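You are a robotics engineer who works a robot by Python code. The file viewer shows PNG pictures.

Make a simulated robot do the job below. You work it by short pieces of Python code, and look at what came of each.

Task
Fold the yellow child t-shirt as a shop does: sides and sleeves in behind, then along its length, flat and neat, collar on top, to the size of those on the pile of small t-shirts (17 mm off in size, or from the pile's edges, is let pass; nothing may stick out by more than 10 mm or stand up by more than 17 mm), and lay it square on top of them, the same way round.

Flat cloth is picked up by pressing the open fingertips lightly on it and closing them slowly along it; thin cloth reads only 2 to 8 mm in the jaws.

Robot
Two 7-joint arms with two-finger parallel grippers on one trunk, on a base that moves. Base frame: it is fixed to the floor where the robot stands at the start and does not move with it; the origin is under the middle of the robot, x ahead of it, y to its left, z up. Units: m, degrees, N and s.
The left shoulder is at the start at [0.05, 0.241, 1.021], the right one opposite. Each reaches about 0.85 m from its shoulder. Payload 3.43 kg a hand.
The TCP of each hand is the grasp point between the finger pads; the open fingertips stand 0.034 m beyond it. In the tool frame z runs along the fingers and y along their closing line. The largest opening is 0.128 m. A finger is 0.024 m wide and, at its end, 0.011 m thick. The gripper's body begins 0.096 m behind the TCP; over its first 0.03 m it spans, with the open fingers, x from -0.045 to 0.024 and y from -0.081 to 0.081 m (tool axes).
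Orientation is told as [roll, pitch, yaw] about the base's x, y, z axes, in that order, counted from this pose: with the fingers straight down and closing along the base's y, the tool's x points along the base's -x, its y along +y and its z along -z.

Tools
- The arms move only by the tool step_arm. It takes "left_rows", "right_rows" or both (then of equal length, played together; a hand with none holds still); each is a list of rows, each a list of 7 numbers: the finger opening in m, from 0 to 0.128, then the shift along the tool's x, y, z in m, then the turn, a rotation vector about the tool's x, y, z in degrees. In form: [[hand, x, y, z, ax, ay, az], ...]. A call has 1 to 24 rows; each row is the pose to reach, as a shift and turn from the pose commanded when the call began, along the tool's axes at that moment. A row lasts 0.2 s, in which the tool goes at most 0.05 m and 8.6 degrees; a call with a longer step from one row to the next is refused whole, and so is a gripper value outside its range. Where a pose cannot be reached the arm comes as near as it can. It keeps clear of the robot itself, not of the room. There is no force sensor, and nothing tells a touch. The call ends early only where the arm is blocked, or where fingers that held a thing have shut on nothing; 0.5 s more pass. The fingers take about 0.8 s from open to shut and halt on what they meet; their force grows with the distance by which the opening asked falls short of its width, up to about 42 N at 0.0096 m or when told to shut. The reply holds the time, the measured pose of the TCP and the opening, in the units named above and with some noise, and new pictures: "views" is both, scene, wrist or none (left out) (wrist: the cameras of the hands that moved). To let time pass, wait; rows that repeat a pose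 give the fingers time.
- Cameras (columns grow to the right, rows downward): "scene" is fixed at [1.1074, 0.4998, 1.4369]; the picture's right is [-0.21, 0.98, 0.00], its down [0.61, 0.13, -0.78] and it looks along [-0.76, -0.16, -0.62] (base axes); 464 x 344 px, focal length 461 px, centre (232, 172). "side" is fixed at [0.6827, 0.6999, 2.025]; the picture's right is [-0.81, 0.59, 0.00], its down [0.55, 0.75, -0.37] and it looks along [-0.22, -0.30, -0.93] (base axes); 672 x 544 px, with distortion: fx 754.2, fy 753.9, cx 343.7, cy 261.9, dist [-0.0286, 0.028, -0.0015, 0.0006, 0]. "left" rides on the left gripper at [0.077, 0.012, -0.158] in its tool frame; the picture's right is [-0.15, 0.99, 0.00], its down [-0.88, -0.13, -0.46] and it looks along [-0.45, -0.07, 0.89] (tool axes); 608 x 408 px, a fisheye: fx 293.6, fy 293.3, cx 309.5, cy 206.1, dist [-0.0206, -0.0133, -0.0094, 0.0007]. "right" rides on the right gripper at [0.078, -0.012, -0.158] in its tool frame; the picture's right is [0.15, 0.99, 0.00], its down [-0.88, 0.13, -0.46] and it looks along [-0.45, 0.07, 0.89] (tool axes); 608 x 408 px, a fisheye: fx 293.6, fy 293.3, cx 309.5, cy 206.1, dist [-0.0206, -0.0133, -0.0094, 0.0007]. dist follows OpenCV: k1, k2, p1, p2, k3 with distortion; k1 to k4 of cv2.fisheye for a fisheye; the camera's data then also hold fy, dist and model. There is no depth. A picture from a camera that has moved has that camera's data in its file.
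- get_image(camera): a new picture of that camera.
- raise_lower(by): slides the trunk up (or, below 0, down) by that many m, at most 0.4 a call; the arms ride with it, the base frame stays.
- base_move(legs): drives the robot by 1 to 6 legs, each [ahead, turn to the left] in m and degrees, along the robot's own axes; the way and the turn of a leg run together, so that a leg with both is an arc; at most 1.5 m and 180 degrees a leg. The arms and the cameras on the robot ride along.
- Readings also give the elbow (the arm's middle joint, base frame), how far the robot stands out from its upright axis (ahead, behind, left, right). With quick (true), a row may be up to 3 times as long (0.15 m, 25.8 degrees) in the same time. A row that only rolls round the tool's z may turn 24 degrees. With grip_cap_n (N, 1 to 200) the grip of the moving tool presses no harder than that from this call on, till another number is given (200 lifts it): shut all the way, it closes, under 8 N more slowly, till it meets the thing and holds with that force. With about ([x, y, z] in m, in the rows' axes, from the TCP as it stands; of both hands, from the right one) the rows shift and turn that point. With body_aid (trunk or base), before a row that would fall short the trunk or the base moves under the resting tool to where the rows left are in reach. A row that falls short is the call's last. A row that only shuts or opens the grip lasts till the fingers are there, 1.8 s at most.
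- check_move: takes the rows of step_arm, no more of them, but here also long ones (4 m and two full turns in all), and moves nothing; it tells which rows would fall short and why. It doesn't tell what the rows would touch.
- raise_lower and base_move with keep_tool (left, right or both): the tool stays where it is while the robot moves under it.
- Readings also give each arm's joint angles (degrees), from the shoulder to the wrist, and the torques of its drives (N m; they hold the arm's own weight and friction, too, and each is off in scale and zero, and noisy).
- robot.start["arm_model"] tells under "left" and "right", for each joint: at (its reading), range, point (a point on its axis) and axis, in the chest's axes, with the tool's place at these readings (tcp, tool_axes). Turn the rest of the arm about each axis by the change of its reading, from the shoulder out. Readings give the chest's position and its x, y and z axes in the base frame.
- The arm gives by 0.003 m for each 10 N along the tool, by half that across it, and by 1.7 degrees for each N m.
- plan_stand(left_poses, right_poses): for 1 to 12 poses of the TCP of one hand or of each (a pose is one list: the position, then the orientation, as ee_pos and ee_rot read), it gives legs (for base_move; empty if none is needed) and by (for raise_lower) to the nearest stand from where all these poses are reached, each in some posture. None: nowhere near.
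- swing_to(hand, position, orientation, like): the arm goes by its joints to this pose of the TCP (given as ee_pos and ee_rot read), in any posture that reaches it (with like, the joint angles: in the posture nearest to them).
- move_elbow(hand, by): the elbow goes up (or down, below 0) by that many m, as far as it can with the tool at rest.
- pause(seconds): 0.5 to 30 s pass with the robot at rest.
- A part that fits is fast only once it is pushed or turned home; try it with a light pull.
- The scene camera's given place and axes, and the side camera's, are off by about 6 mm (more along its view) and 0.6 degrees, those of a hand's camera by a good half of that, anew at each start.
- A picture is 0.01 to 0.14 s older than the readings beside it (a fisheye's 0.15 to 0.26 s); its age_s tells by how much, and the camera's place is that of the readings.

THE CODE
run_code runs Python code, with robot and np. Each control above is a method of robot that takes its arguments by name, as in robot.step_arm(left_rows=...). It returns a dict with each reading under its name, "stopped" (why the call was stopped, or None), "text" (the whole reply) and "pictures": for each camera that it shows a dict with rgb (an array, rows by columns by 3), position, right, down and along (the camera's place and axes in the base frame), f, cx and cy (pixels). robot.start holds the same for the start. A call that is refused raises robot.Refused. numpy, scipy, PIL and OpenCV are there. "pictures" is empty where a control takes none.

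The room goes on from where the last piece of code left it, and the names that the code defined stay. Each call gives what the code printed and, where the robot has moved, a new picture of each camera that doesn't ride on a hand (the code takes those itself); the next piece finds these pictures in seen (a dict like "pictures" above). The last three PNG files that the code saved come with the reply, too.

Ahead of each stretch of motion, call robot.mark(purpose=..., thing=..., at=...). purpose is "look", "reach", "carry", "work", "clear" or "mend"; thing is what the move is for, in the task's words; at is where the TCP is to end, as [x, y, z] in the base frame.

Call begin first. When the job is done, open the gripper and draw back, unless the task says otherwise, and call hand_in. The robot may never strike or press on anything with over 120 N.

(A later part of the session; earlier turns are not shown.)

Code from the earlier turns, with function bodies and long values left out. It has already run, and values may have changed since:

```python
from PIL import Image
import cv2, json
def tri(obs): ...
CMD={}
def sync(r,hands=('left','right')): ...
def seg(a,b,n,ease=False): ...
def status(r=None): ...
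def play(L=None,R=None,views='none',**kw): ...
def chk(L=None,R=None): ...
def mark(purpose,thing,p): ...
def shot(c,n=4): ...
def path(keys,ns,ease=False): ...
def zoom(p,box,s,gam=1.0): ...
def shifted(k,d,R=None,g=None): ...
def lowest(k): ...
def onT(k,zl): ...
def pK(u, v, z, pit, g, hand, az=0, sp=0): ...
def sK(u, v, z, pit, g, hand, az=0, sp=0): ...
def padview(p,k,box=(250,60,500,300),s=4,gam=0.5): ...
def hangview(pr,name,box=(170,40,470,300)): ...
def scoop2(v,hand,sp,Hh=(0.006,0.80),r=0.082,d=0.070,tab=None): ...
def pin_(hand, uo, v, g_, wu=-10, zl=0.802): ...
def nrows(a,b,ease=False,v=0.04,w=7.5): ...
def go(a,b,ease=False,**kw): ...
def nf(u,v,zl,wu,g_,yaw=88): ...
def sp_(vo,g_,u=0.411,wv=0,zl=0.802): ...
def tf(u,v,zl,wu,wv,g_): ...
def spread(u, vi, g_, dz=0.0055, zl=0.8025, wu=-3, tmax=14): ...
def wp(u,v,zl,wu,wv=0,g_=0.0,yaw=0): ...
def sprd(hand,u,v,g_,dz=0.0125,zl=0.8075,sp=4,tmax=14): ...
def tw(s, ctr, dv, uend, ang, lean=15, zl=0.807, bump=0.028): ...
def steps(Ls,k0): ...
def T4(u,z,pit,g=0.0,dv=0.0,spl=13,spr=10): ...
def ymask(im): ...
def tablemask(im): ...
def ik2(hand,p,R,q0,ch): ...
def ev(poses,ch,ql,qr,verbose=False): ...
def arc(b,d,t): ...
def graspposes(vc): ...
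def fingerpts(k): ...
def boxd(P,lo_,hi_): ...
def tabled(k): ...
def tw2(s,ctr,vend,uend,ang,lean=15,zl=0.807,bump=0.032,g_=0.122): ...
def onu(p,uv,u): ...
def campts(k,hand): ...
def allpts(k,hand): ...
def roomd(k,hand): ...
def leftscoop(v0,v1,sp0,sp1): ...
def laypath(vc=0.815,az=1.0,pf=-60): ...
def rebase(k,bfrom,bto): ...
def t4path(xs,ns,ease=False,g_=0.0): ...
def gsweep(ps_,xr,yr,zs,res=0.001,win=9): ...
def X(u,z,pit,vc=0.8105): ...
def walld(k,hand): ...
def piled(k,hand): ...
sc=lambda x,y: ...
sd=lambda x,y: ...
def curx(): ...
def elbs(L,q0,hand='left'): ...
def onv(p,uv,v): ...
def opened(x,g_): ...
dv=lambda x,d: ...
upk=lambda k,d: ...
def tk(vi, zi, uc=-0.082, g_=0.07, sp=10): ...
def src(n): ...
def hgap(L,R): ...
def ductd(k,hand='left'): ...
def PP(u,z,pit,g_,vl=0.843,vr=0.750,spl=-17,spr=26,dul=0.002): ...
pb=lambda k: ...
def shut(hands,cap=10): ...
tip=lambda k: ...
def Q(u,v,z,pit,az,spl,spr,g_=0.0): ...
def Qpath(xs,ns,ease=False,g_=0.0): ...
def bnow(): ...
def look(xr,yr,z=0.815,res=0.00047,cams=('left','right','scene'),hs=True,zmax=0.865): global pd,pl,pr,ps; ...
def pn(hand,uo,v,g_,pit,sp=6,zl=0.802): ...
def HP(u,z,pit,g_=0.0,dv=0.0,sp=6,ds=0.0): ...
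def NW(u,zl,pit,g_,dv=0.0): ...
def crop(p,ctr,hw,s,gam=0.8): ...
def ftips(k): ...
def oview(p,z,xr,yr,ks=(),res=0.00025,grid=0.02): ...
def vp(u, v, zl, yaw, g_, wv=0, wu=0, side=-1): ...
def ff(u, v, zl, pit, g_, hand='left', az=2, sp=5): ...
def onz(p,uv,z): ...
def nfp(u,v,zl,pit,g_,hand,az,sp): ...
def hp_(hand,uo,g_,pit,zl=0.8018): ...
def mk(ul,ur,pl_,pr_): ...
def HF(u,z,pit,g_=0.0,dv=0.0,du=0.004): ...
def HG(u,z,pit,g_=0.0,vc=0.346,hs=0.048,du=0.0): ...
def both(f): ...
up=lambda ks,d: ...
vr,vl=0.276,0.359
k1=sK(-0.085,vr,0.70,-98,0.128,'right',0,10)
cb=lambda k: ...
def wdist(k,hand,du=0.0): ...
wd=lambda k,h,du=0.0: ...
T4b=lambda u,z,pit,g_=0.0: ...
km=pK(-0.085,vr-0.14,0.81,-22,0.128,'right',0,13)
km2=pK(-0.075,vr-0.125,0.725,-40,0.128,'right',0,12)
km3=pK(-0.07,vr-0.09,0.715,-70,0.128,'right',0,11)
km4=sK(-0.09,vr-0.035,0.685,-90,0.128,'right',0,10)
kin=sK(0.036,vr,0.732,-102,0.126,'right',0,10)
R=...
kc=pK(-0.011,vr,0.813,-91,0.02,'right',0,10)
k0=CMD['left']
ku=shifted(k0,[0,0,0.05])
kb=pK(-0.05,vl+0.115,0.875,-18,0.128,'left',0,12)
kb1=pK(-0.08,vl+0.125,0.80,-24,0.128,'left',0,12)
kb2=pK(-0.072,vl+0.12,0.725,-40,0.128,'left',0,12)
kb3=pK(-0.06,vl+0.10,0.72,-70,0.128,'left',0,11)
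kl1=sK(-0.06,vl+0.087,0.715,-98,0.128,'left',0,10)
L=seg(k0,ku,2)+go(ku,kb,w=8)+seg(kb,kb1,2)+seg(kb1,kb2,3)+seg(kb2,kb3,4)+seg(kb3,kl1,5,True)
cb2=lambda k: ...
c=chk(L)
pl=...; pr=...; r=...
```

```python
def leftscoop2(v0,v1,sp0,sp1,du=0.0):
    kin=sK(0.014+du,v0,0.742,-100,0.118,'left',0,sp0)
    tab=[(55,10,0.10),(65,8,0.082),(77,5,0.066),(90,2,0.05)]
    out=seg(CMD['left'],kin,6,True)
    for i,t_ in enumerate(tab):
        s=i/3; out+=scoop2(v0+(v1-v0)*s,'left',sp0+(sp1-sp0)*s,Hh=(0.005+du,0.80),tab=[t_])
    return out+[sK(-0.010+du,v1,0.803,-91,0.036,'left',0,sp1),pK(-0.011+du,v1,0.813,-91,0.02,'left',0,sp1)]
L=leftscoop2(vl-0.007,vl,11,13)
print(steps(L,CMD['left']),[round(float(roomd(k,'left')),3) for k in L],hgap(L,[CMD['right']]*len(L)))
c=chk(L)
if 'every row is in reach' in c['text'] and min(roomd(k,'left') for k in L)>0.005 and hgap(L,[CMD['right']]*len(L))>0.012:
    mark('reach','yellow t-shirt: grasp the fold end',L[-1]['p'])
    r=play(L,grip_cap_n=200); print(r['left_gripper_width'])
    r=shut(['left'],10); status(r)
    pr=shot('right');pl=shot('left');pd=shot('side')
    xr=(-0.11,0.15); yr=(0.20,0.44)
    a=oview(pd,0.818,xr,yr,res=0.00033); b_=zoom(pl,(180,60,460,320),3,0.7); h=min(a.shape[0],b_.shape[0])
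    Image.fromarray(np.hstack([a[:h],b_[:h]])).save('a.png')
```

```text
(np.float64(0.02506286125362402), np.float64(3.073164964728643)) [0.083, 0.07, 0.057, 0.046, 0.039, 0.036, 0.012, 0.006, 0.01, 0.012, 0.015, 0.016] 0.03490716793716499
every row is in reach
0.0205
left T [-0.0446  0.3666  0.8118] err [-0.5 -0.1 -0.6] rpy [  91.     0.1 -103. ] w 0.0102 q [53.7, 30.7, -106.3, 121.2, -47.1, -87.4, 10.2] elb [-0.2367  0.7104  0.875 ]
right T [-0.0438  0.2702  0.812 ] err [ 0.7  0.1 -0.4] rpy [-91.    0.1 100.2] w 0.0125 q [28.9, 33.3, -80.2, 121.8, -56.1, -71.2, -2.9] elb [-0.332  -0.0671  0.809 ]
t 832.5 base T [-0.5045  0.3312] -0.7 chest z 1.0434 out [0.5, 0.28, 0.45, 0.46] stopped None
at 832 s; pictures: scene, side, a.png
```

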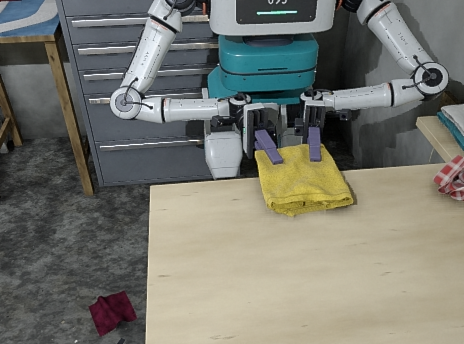

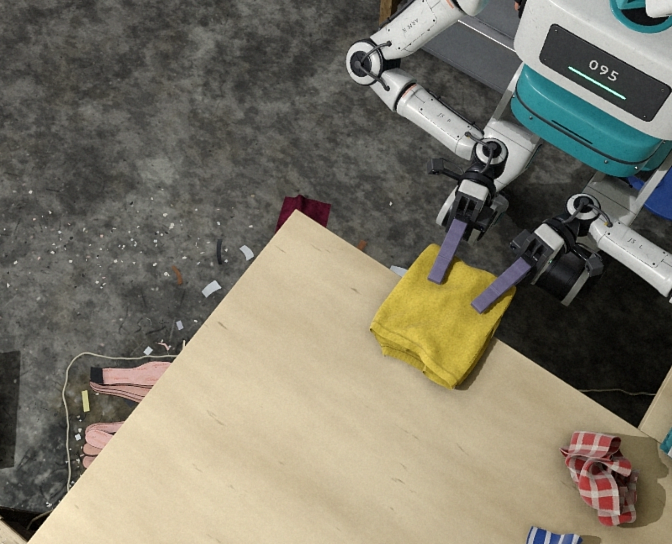

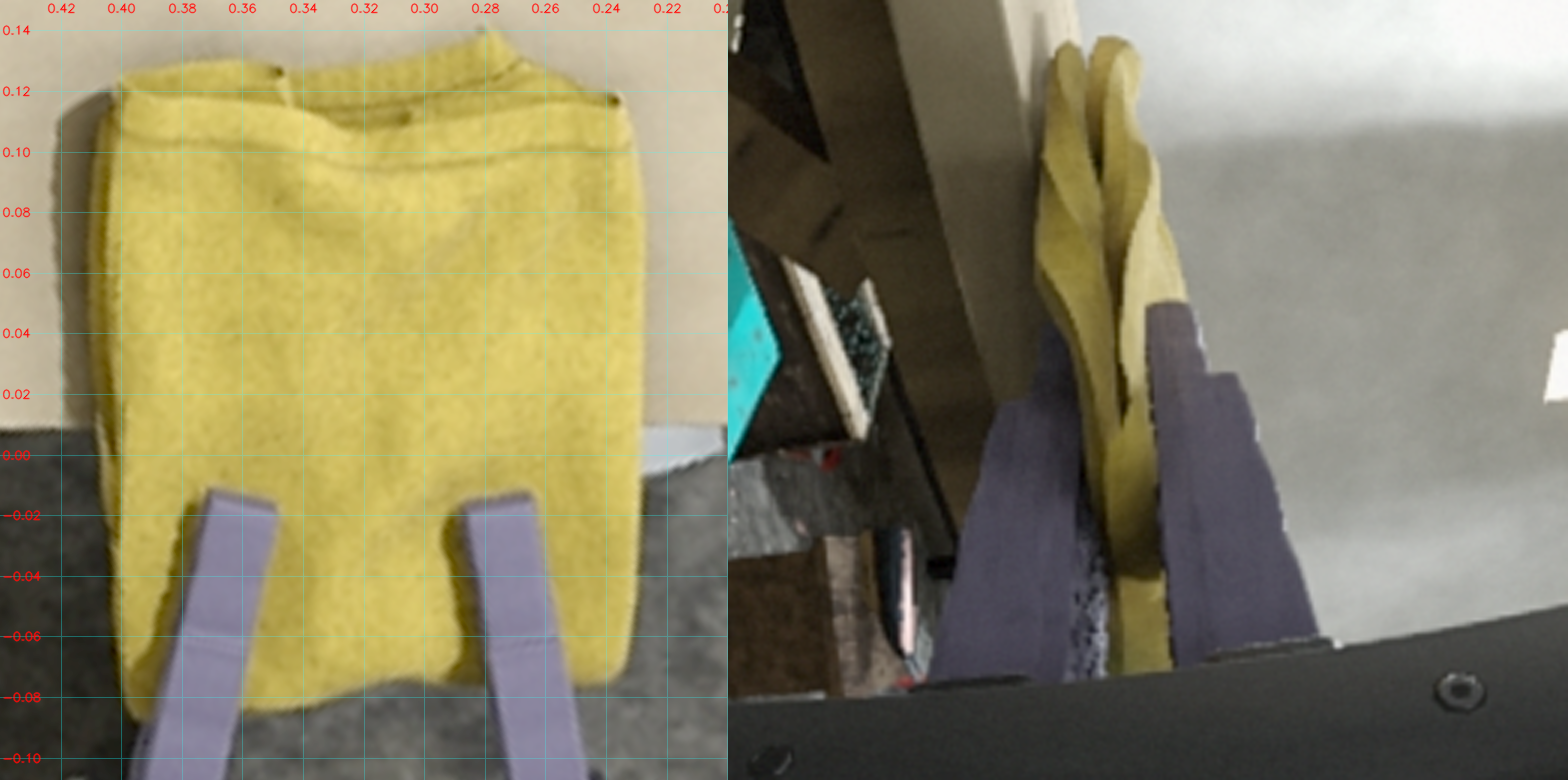

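```python
L,R=path([T4b(-0.012,0.84,-78),T4b(-0.012,0.89,-52),T4b(-0.012,0.935,-28),T4b(-0.02,0.968,-6)],[4,5,5,5])
c=chk(L,R)
if 'every row is in reach' in c['text']:
    mark('work','folded yellow t-shirt: lift it by the fold end to turn it collar side up',(L[-1]['p']+R[-1]['p'])/2)
    r=play(L,R,grip_cap_n=10); status(r)
    ps=shot('scene');pl=shot('left');pr=shot('right')
    Image.fromarray(np.hstack([crop(ps,(0.0,0.32,0.87),(70,65),6),zoom(pl,(180,40,460,300),3,0.7)])).save('a.png')
```

```text
every row is in reach
left T [-0.0241  0.3661  1.0004] err [-0.6 -0.5 -0.5] rpy [  6.  -12.9 -91.4] w 0.0102 q [98.6, 21.0, -67.3, 85.5, 96.2, -101.9, -22.6] elb [-0.1645  0.6617  1.095 ]
right T [-0.0234  0.2702  1.0013] err [ 0.1  0.1 -0. ] rpy [ -6.2 -10.1  91.2] w 0.0106 q [91.7, 17.3, -56.1, 84.9, 86.8, -112.6, -24.6] elb [-0.1638  0.009   1.063 ]
t 836.7 base T [-0.5045  0.3312] -0.7 chest z 1.043 out [0.54, 0.28, 0.4, 0.39] stopped None
at 837 s; pictures: scene, side, a.png
```

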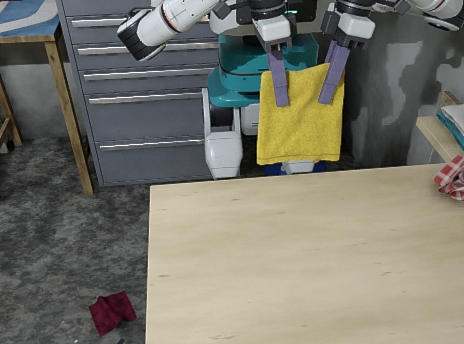

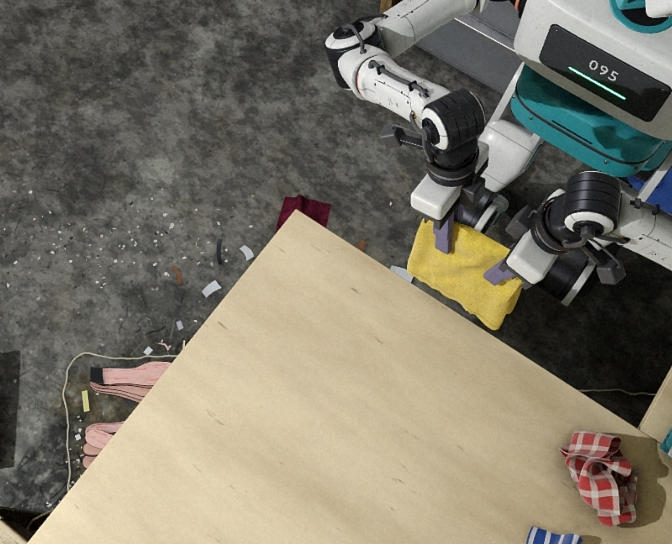

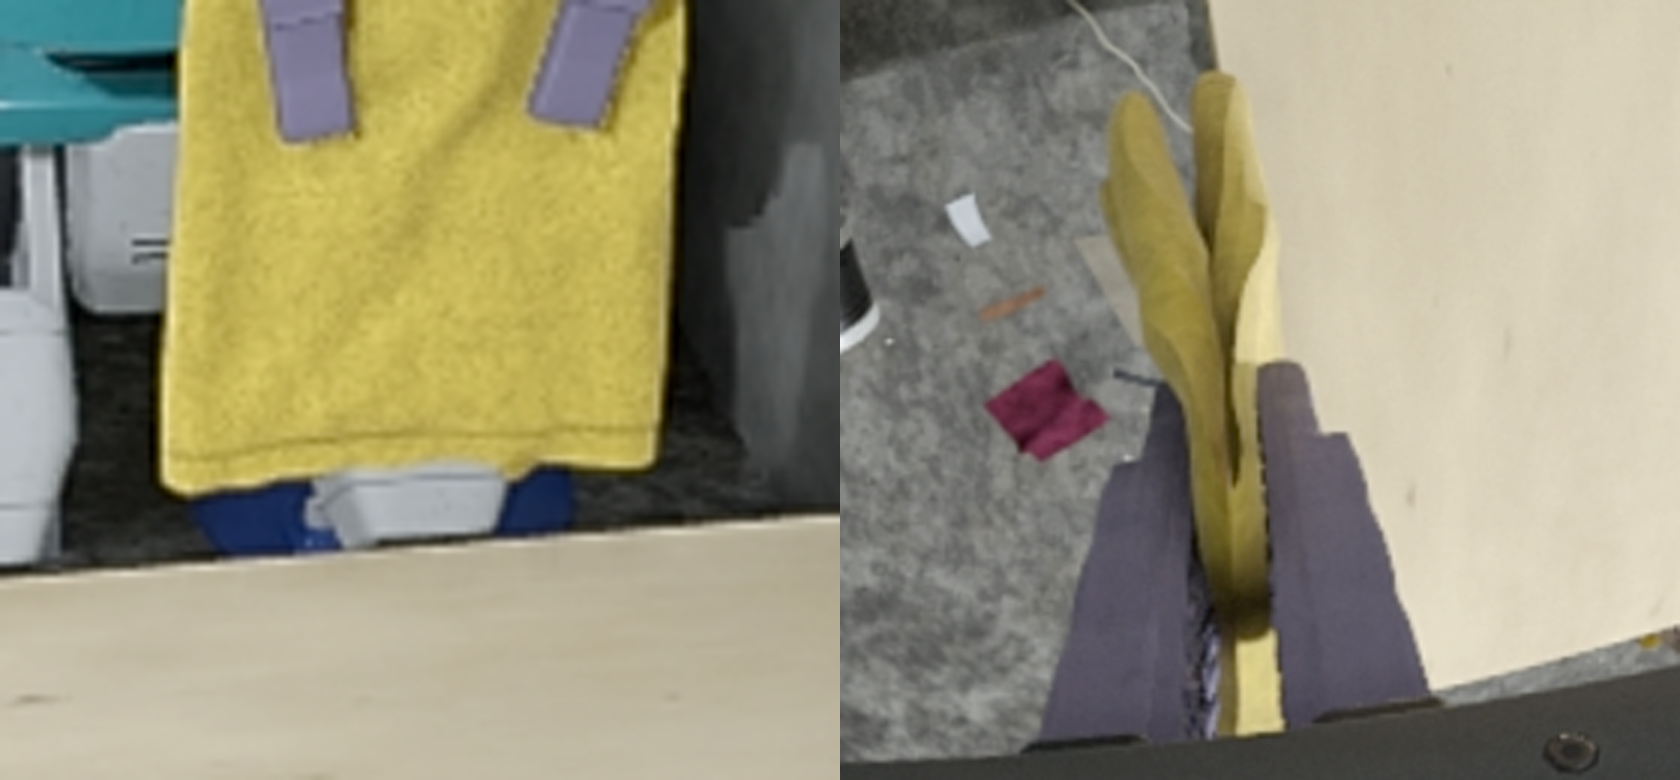

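```python
mark('work','folded yellow t-shirt: lay it on the table collar side up',[0.17,0.32,0.85])
r=robot.base_move(legs=[[0.235,0]],keep_tool='both'); sync(r); CMD['left']['g']=0.0; CMD['right']['g']=0.0; status(r)
L,R=path([T4b(-0.028,0.925,-4),T4b(0.01,0.895,5),T4b(0.065,0.862,16),T4b(0.115,0.836,25),T4b(0.172,0.822,30)],[3,4,6,5,5])
print([round(float(lowest(k)),3) for k in L[-6:]])
c=chk(L,R)
if 'every row is in reach' in c['text'] and not r['stopped']:
    r=play(L,R,grip_cap_n=10); status(r)
    pl=shot('left');pr=shot('right');pd=shot('side');ps=shot('scene')
    xr=(-0.01,0.26); yr=(0.19,0.45)
    Image.fromarray(np.hstack([oview(p_,0.818,xr,yr,res=0.0004) for p_ in (pd,pl,pr)])).save('a.png')
```

```text
left T [-0.0263  0.3667  1.0008] err [0. 0. 0.] rpy [  6.1 -12.8 -91.3] w 0.0102 q [103.7, 24.9, -58.2, 129.8, 114.4, -99.3, 21.8] elb [0.0537 0.6796 1.122 ]
right T [-0.0252  0.2705  1.0011] err [0. 0. 0.] rpy [-6.  -9.8 91.2] w 0.0106 q [94.3, 18.6, -49.0, 129.0, 112.3, -112.5, 24.5] elb [ 0.0659 -0.0022  1.079 ]
t 842.6 base T [-0.2779  0.3262] -0.7 chest z 1.0438 out [0.42, 0.28, 0.42, 0.39] stopped None
[0.829, 0.826, 0.823, 0.82, 0.817, 0.814]
every row is in reach
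left T [0.1887 0.3662 0.8509] err [ 0.1 -0.4  0.2] rpy [-30.6 -11.1 -83.5] w 0.0102 q [84.3, 13.5, -77.3, 59.7, 111.0, -106.4, -34.4] elb [0.0803 0.6179 1.018 ]
right T [0.1889 0.2701 0.8513] err [0.1 0.  0.3] rpy [30.5 -8.6 85. ] w 0.0106 q [86.2, 12.1, -80.4, 57.2, 111.5, -108.4, -37.4] elb [0.0757 0.0366 1.027 ]
t 847.8 base T [-0.2779  0.3262] -0.7 chest z 1.0441 out [0.64, 0.28, 0.36, 0.36] stopped None
at 848 s; pictures: scene, side, a.png
```

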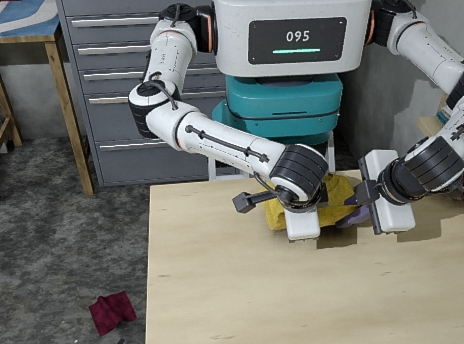

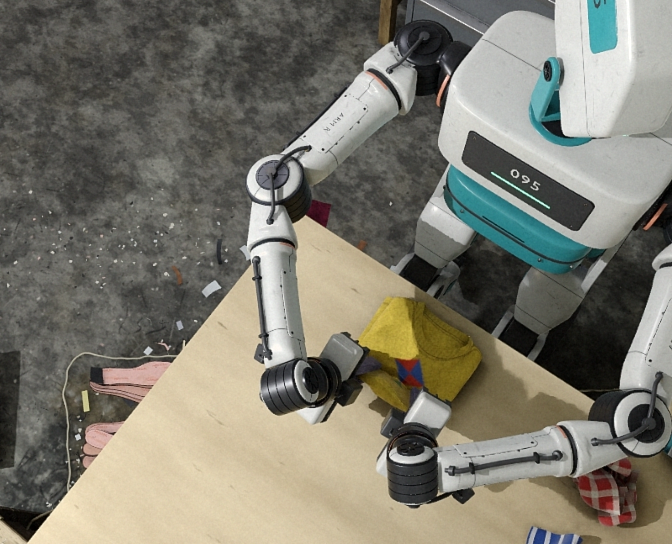

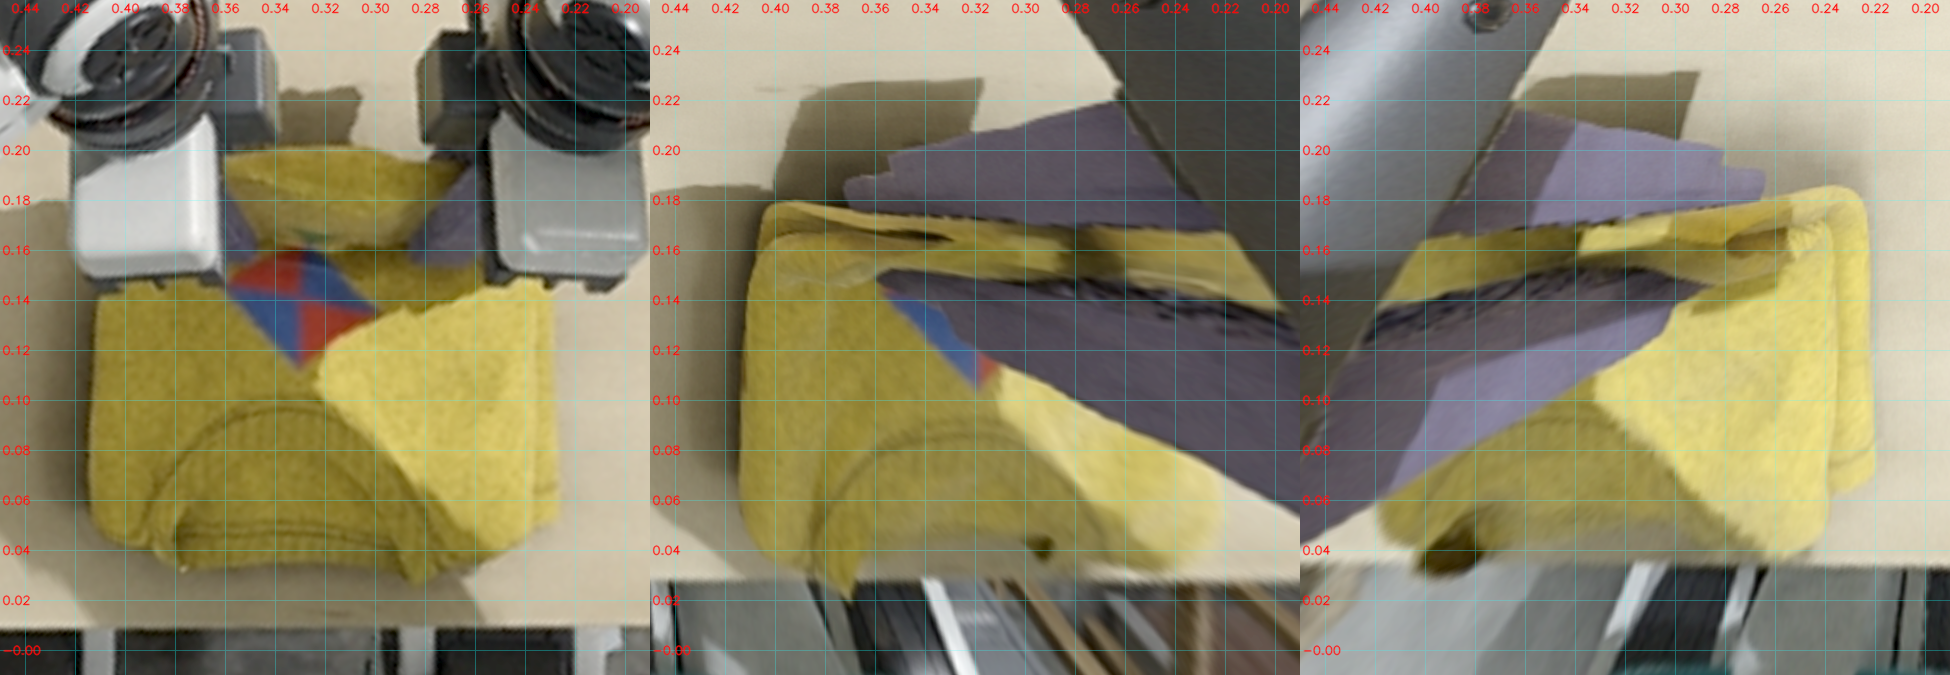

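```python
n=np.array([-np.cos(np.radians(30)),0,np.sin(np.radians(30))])
k1=(shifted(CMD['left'],n*0.009,g=0.036),shifted(CMD['right'],n*0.009,g=0.036))
k4=(pK(0.15,0.45,0.925,-4,0.06,'left',0,12),pK(0.15,0.19,0.925,-4,0.06,'right',0,12))
L,R=path([k1,T4b(0.198,0.853,24,0.05),T4b(0.221,0.906,13,0.05),k4],[3,4,4,5])
c=chk(L,R)
if 'every row is in reach' in c['text']:
    mark('clear','yellow t-shirt: let go of the fold end',k4[0]['p'])
    r=play(L,R,grip_cap_n=200); status(r)
    look((-0.01,0.29),(0.19,0.45),z=0.818,res=0.00042,cams=('side','left','right'))
    Image.fromarray(np.hstack([crop(ps,(0.14,0.32,0.815),(70,55),7),cv2.resize(crop(pr,(0.14,0.27,0.815),(150,100),3),(924,616)).copy() if False else cv2.resize(crop(pr,(0.14,0.29,0.815),(130,108),4),(927,770))])).save('c.png')
```

```text
every row is in reach
left T [0.1477 0.4567 0.9581] err [ 0.  -0.4 -0.1] rpy [  4.  -11.7 -90.7] w 0.0601 q [96.6, 42.2, -70.5, 108.2, 103.2, -98.5, -20.4] elb [0.0174 0.7595 1.077 ]
right T [0.1479 0.1831 0.9582] err [0.2 0.2 0. ] rpy [ -4.1 -11.8  91.1] w 0.0607 q [97.0, 43.0, -71.2, 107.4, 103.6, -98.3, -23.5] elb [ 0.0045 -0.1145  1.079 ]
t 851.9 base T [-0.2779  0.3262] -0.7 chest z 1.043 out [0.49, 0.28, 0.5, 0.51] stopped None
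at 852 s; pictures: scene, side, a.png, b.png, c.png
```

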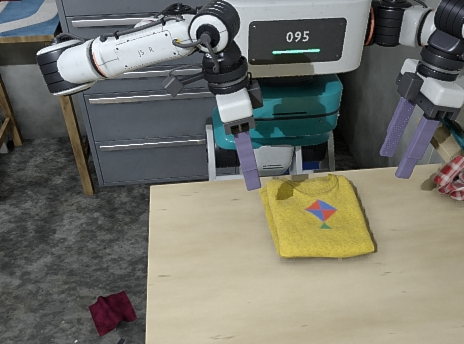

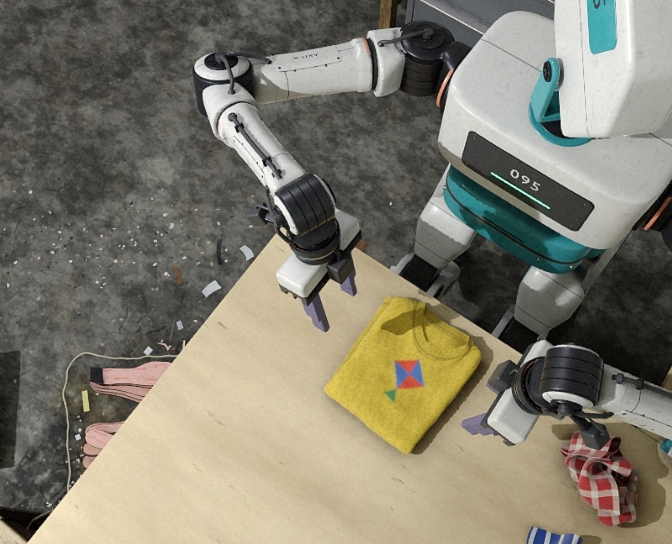

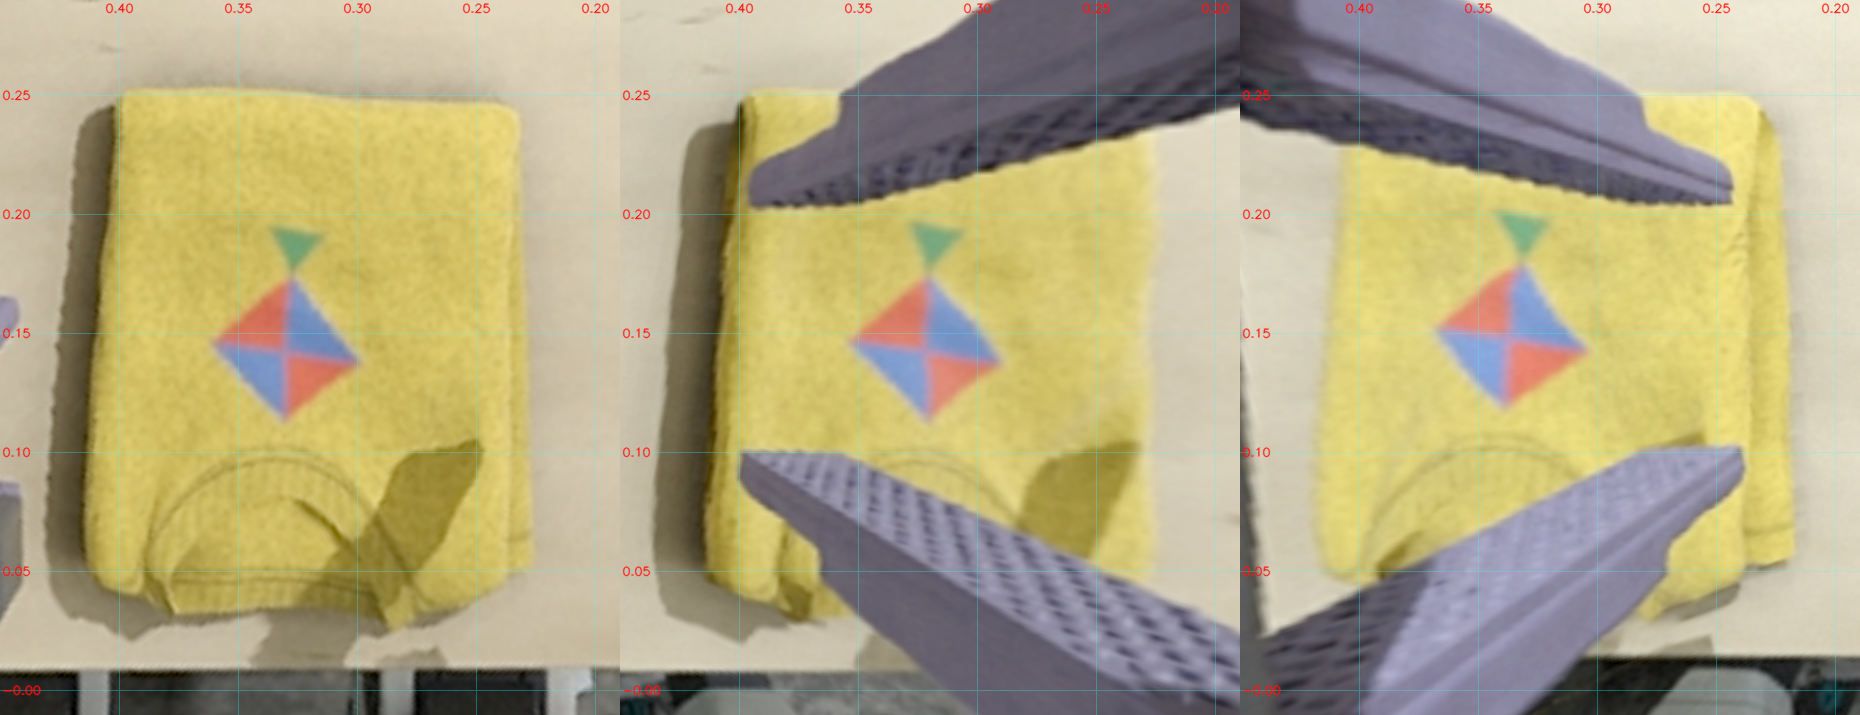

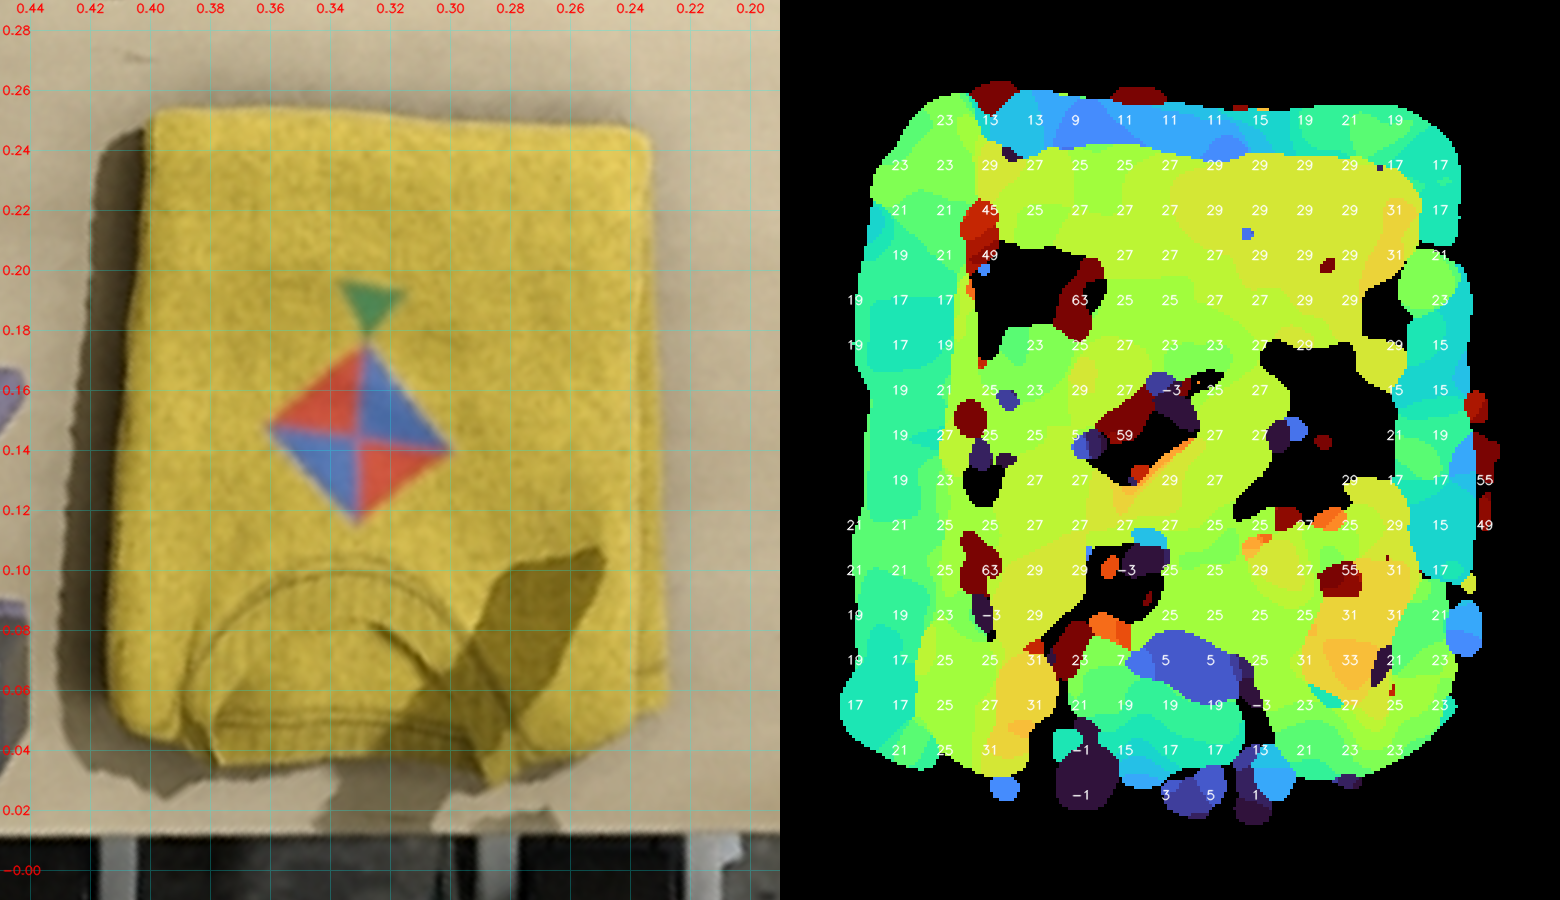

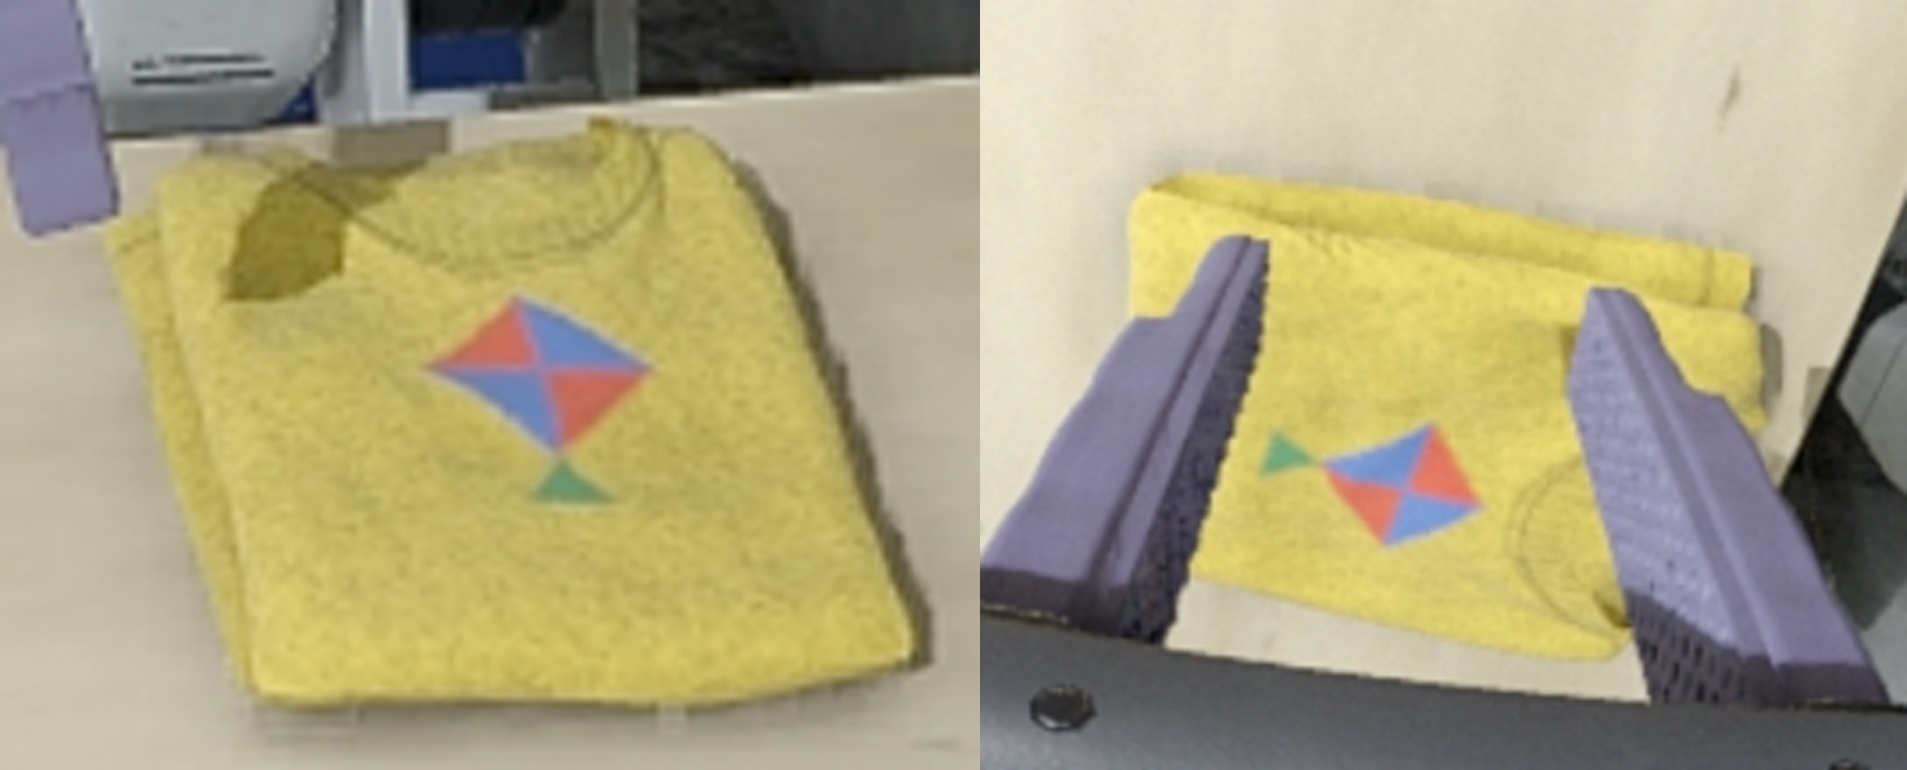

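```python
def stopK(vi,zl,uc=0.10,g_=0.055,sp=28):
    # right hand standing on the table; vi: the fingertips' corner on the shirt's side
    k=pK(uc,vi,0.81,0,g_,'right',0,sp); return onT(shifted(k,k['R'][:,0]*0.012),zl)
ks=stopK(0.222,0.8025); print([np.round(f,4) for f in ftips(ks)])
kp=sK(0.018,0.283,0.812,-8,0.036,'left',0,6)
L,R=path([(shifted(kp,[0,0,0.045]),shifted(ks,[0,-0.012,0.04]))],[9],True)
print(steps(L,CMD['left']),steps(R,CMD['right']),hgap(L,R),hgap([shifted(kp,[0,-0.025,0.02])],[ks]))
c=chk(L+[kp],R+[ks])
if 'every row is in reach' in c['text']:
    mark('reach','collar of the yellow t-shirt: square the top half on the lower one',kp['p'])
    r=play(L,R,grip_cap_n=200); status(r)
    pl=shot('left',8);pr=shot('right',8);pd=shot('side',8);ps=shot('scene',8)
    xr2=(0.0,0.15); yr2=(0.19,0.34)
    Image.fromarray(np.vstack([np.hstack([oview(p_,z_,xr2,yr2,[kp,ks],res=0.00031) for p_ in (pd,ps,pl,pr)]) for z_ in (0.812,0.824)])).save('a.png')
    Image.fromarray(np.hstack([zoom(pl,(220,80,460,260),4,0.8),zoom(pr,(290,60,530,240),4,0.9)])).save('b.png')
```

```text
[array([[0.1275, 0.222 , 0.8138],
       [0.1275, 0.2008, 0.8025],
       [0.1385, 0.2008, 0.8025],
       [0.1385, 0.222 , 0.8138]]), array([[0.0725, 0.222 , 0.8138],
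       [0.0725, 0.2008, 0.8025],
       [0.0615, 0.2008, 0.8025],
       [0.0615, 0.222 , 0.8138]])]
(np.float64(0.030837979067990153), np.float64(1.026569820111592)) (np.float64(0.013262872542864568), np.float64(2.3477357727466215)) 0.06211763893735881 0.033626837789584606
every row is in reach
left T [0.0319 0.2863 0.8929] err [ 0.8 -0.3 -0.1] rpy [  8.1  -5.8 -90.7] w 0.036 q [98.0, 9.7, -80.7, 117.5, 92.4, -92.8, 18.6] elb [0.0809 0.5976 1.091 ]
right T [0.0999 0.183  0.8783] err [-0.1 -0.4  0.1] rpy [ -0.2 -27.6  89.9] w 0.0548 q [80.6, 59.4, -70.5, 121.7, 105.0, -77.8, -28.8] elb [-0.0606 -0.1727  1.023 ]
t 854.2 base T [-0.2779  0.3262] -0.7 chest z 1.0452 out [0.44, 0.28, 0.34, 0.56] stopped None
at 854 s; pictures: scene, side, a.png, b.png
```

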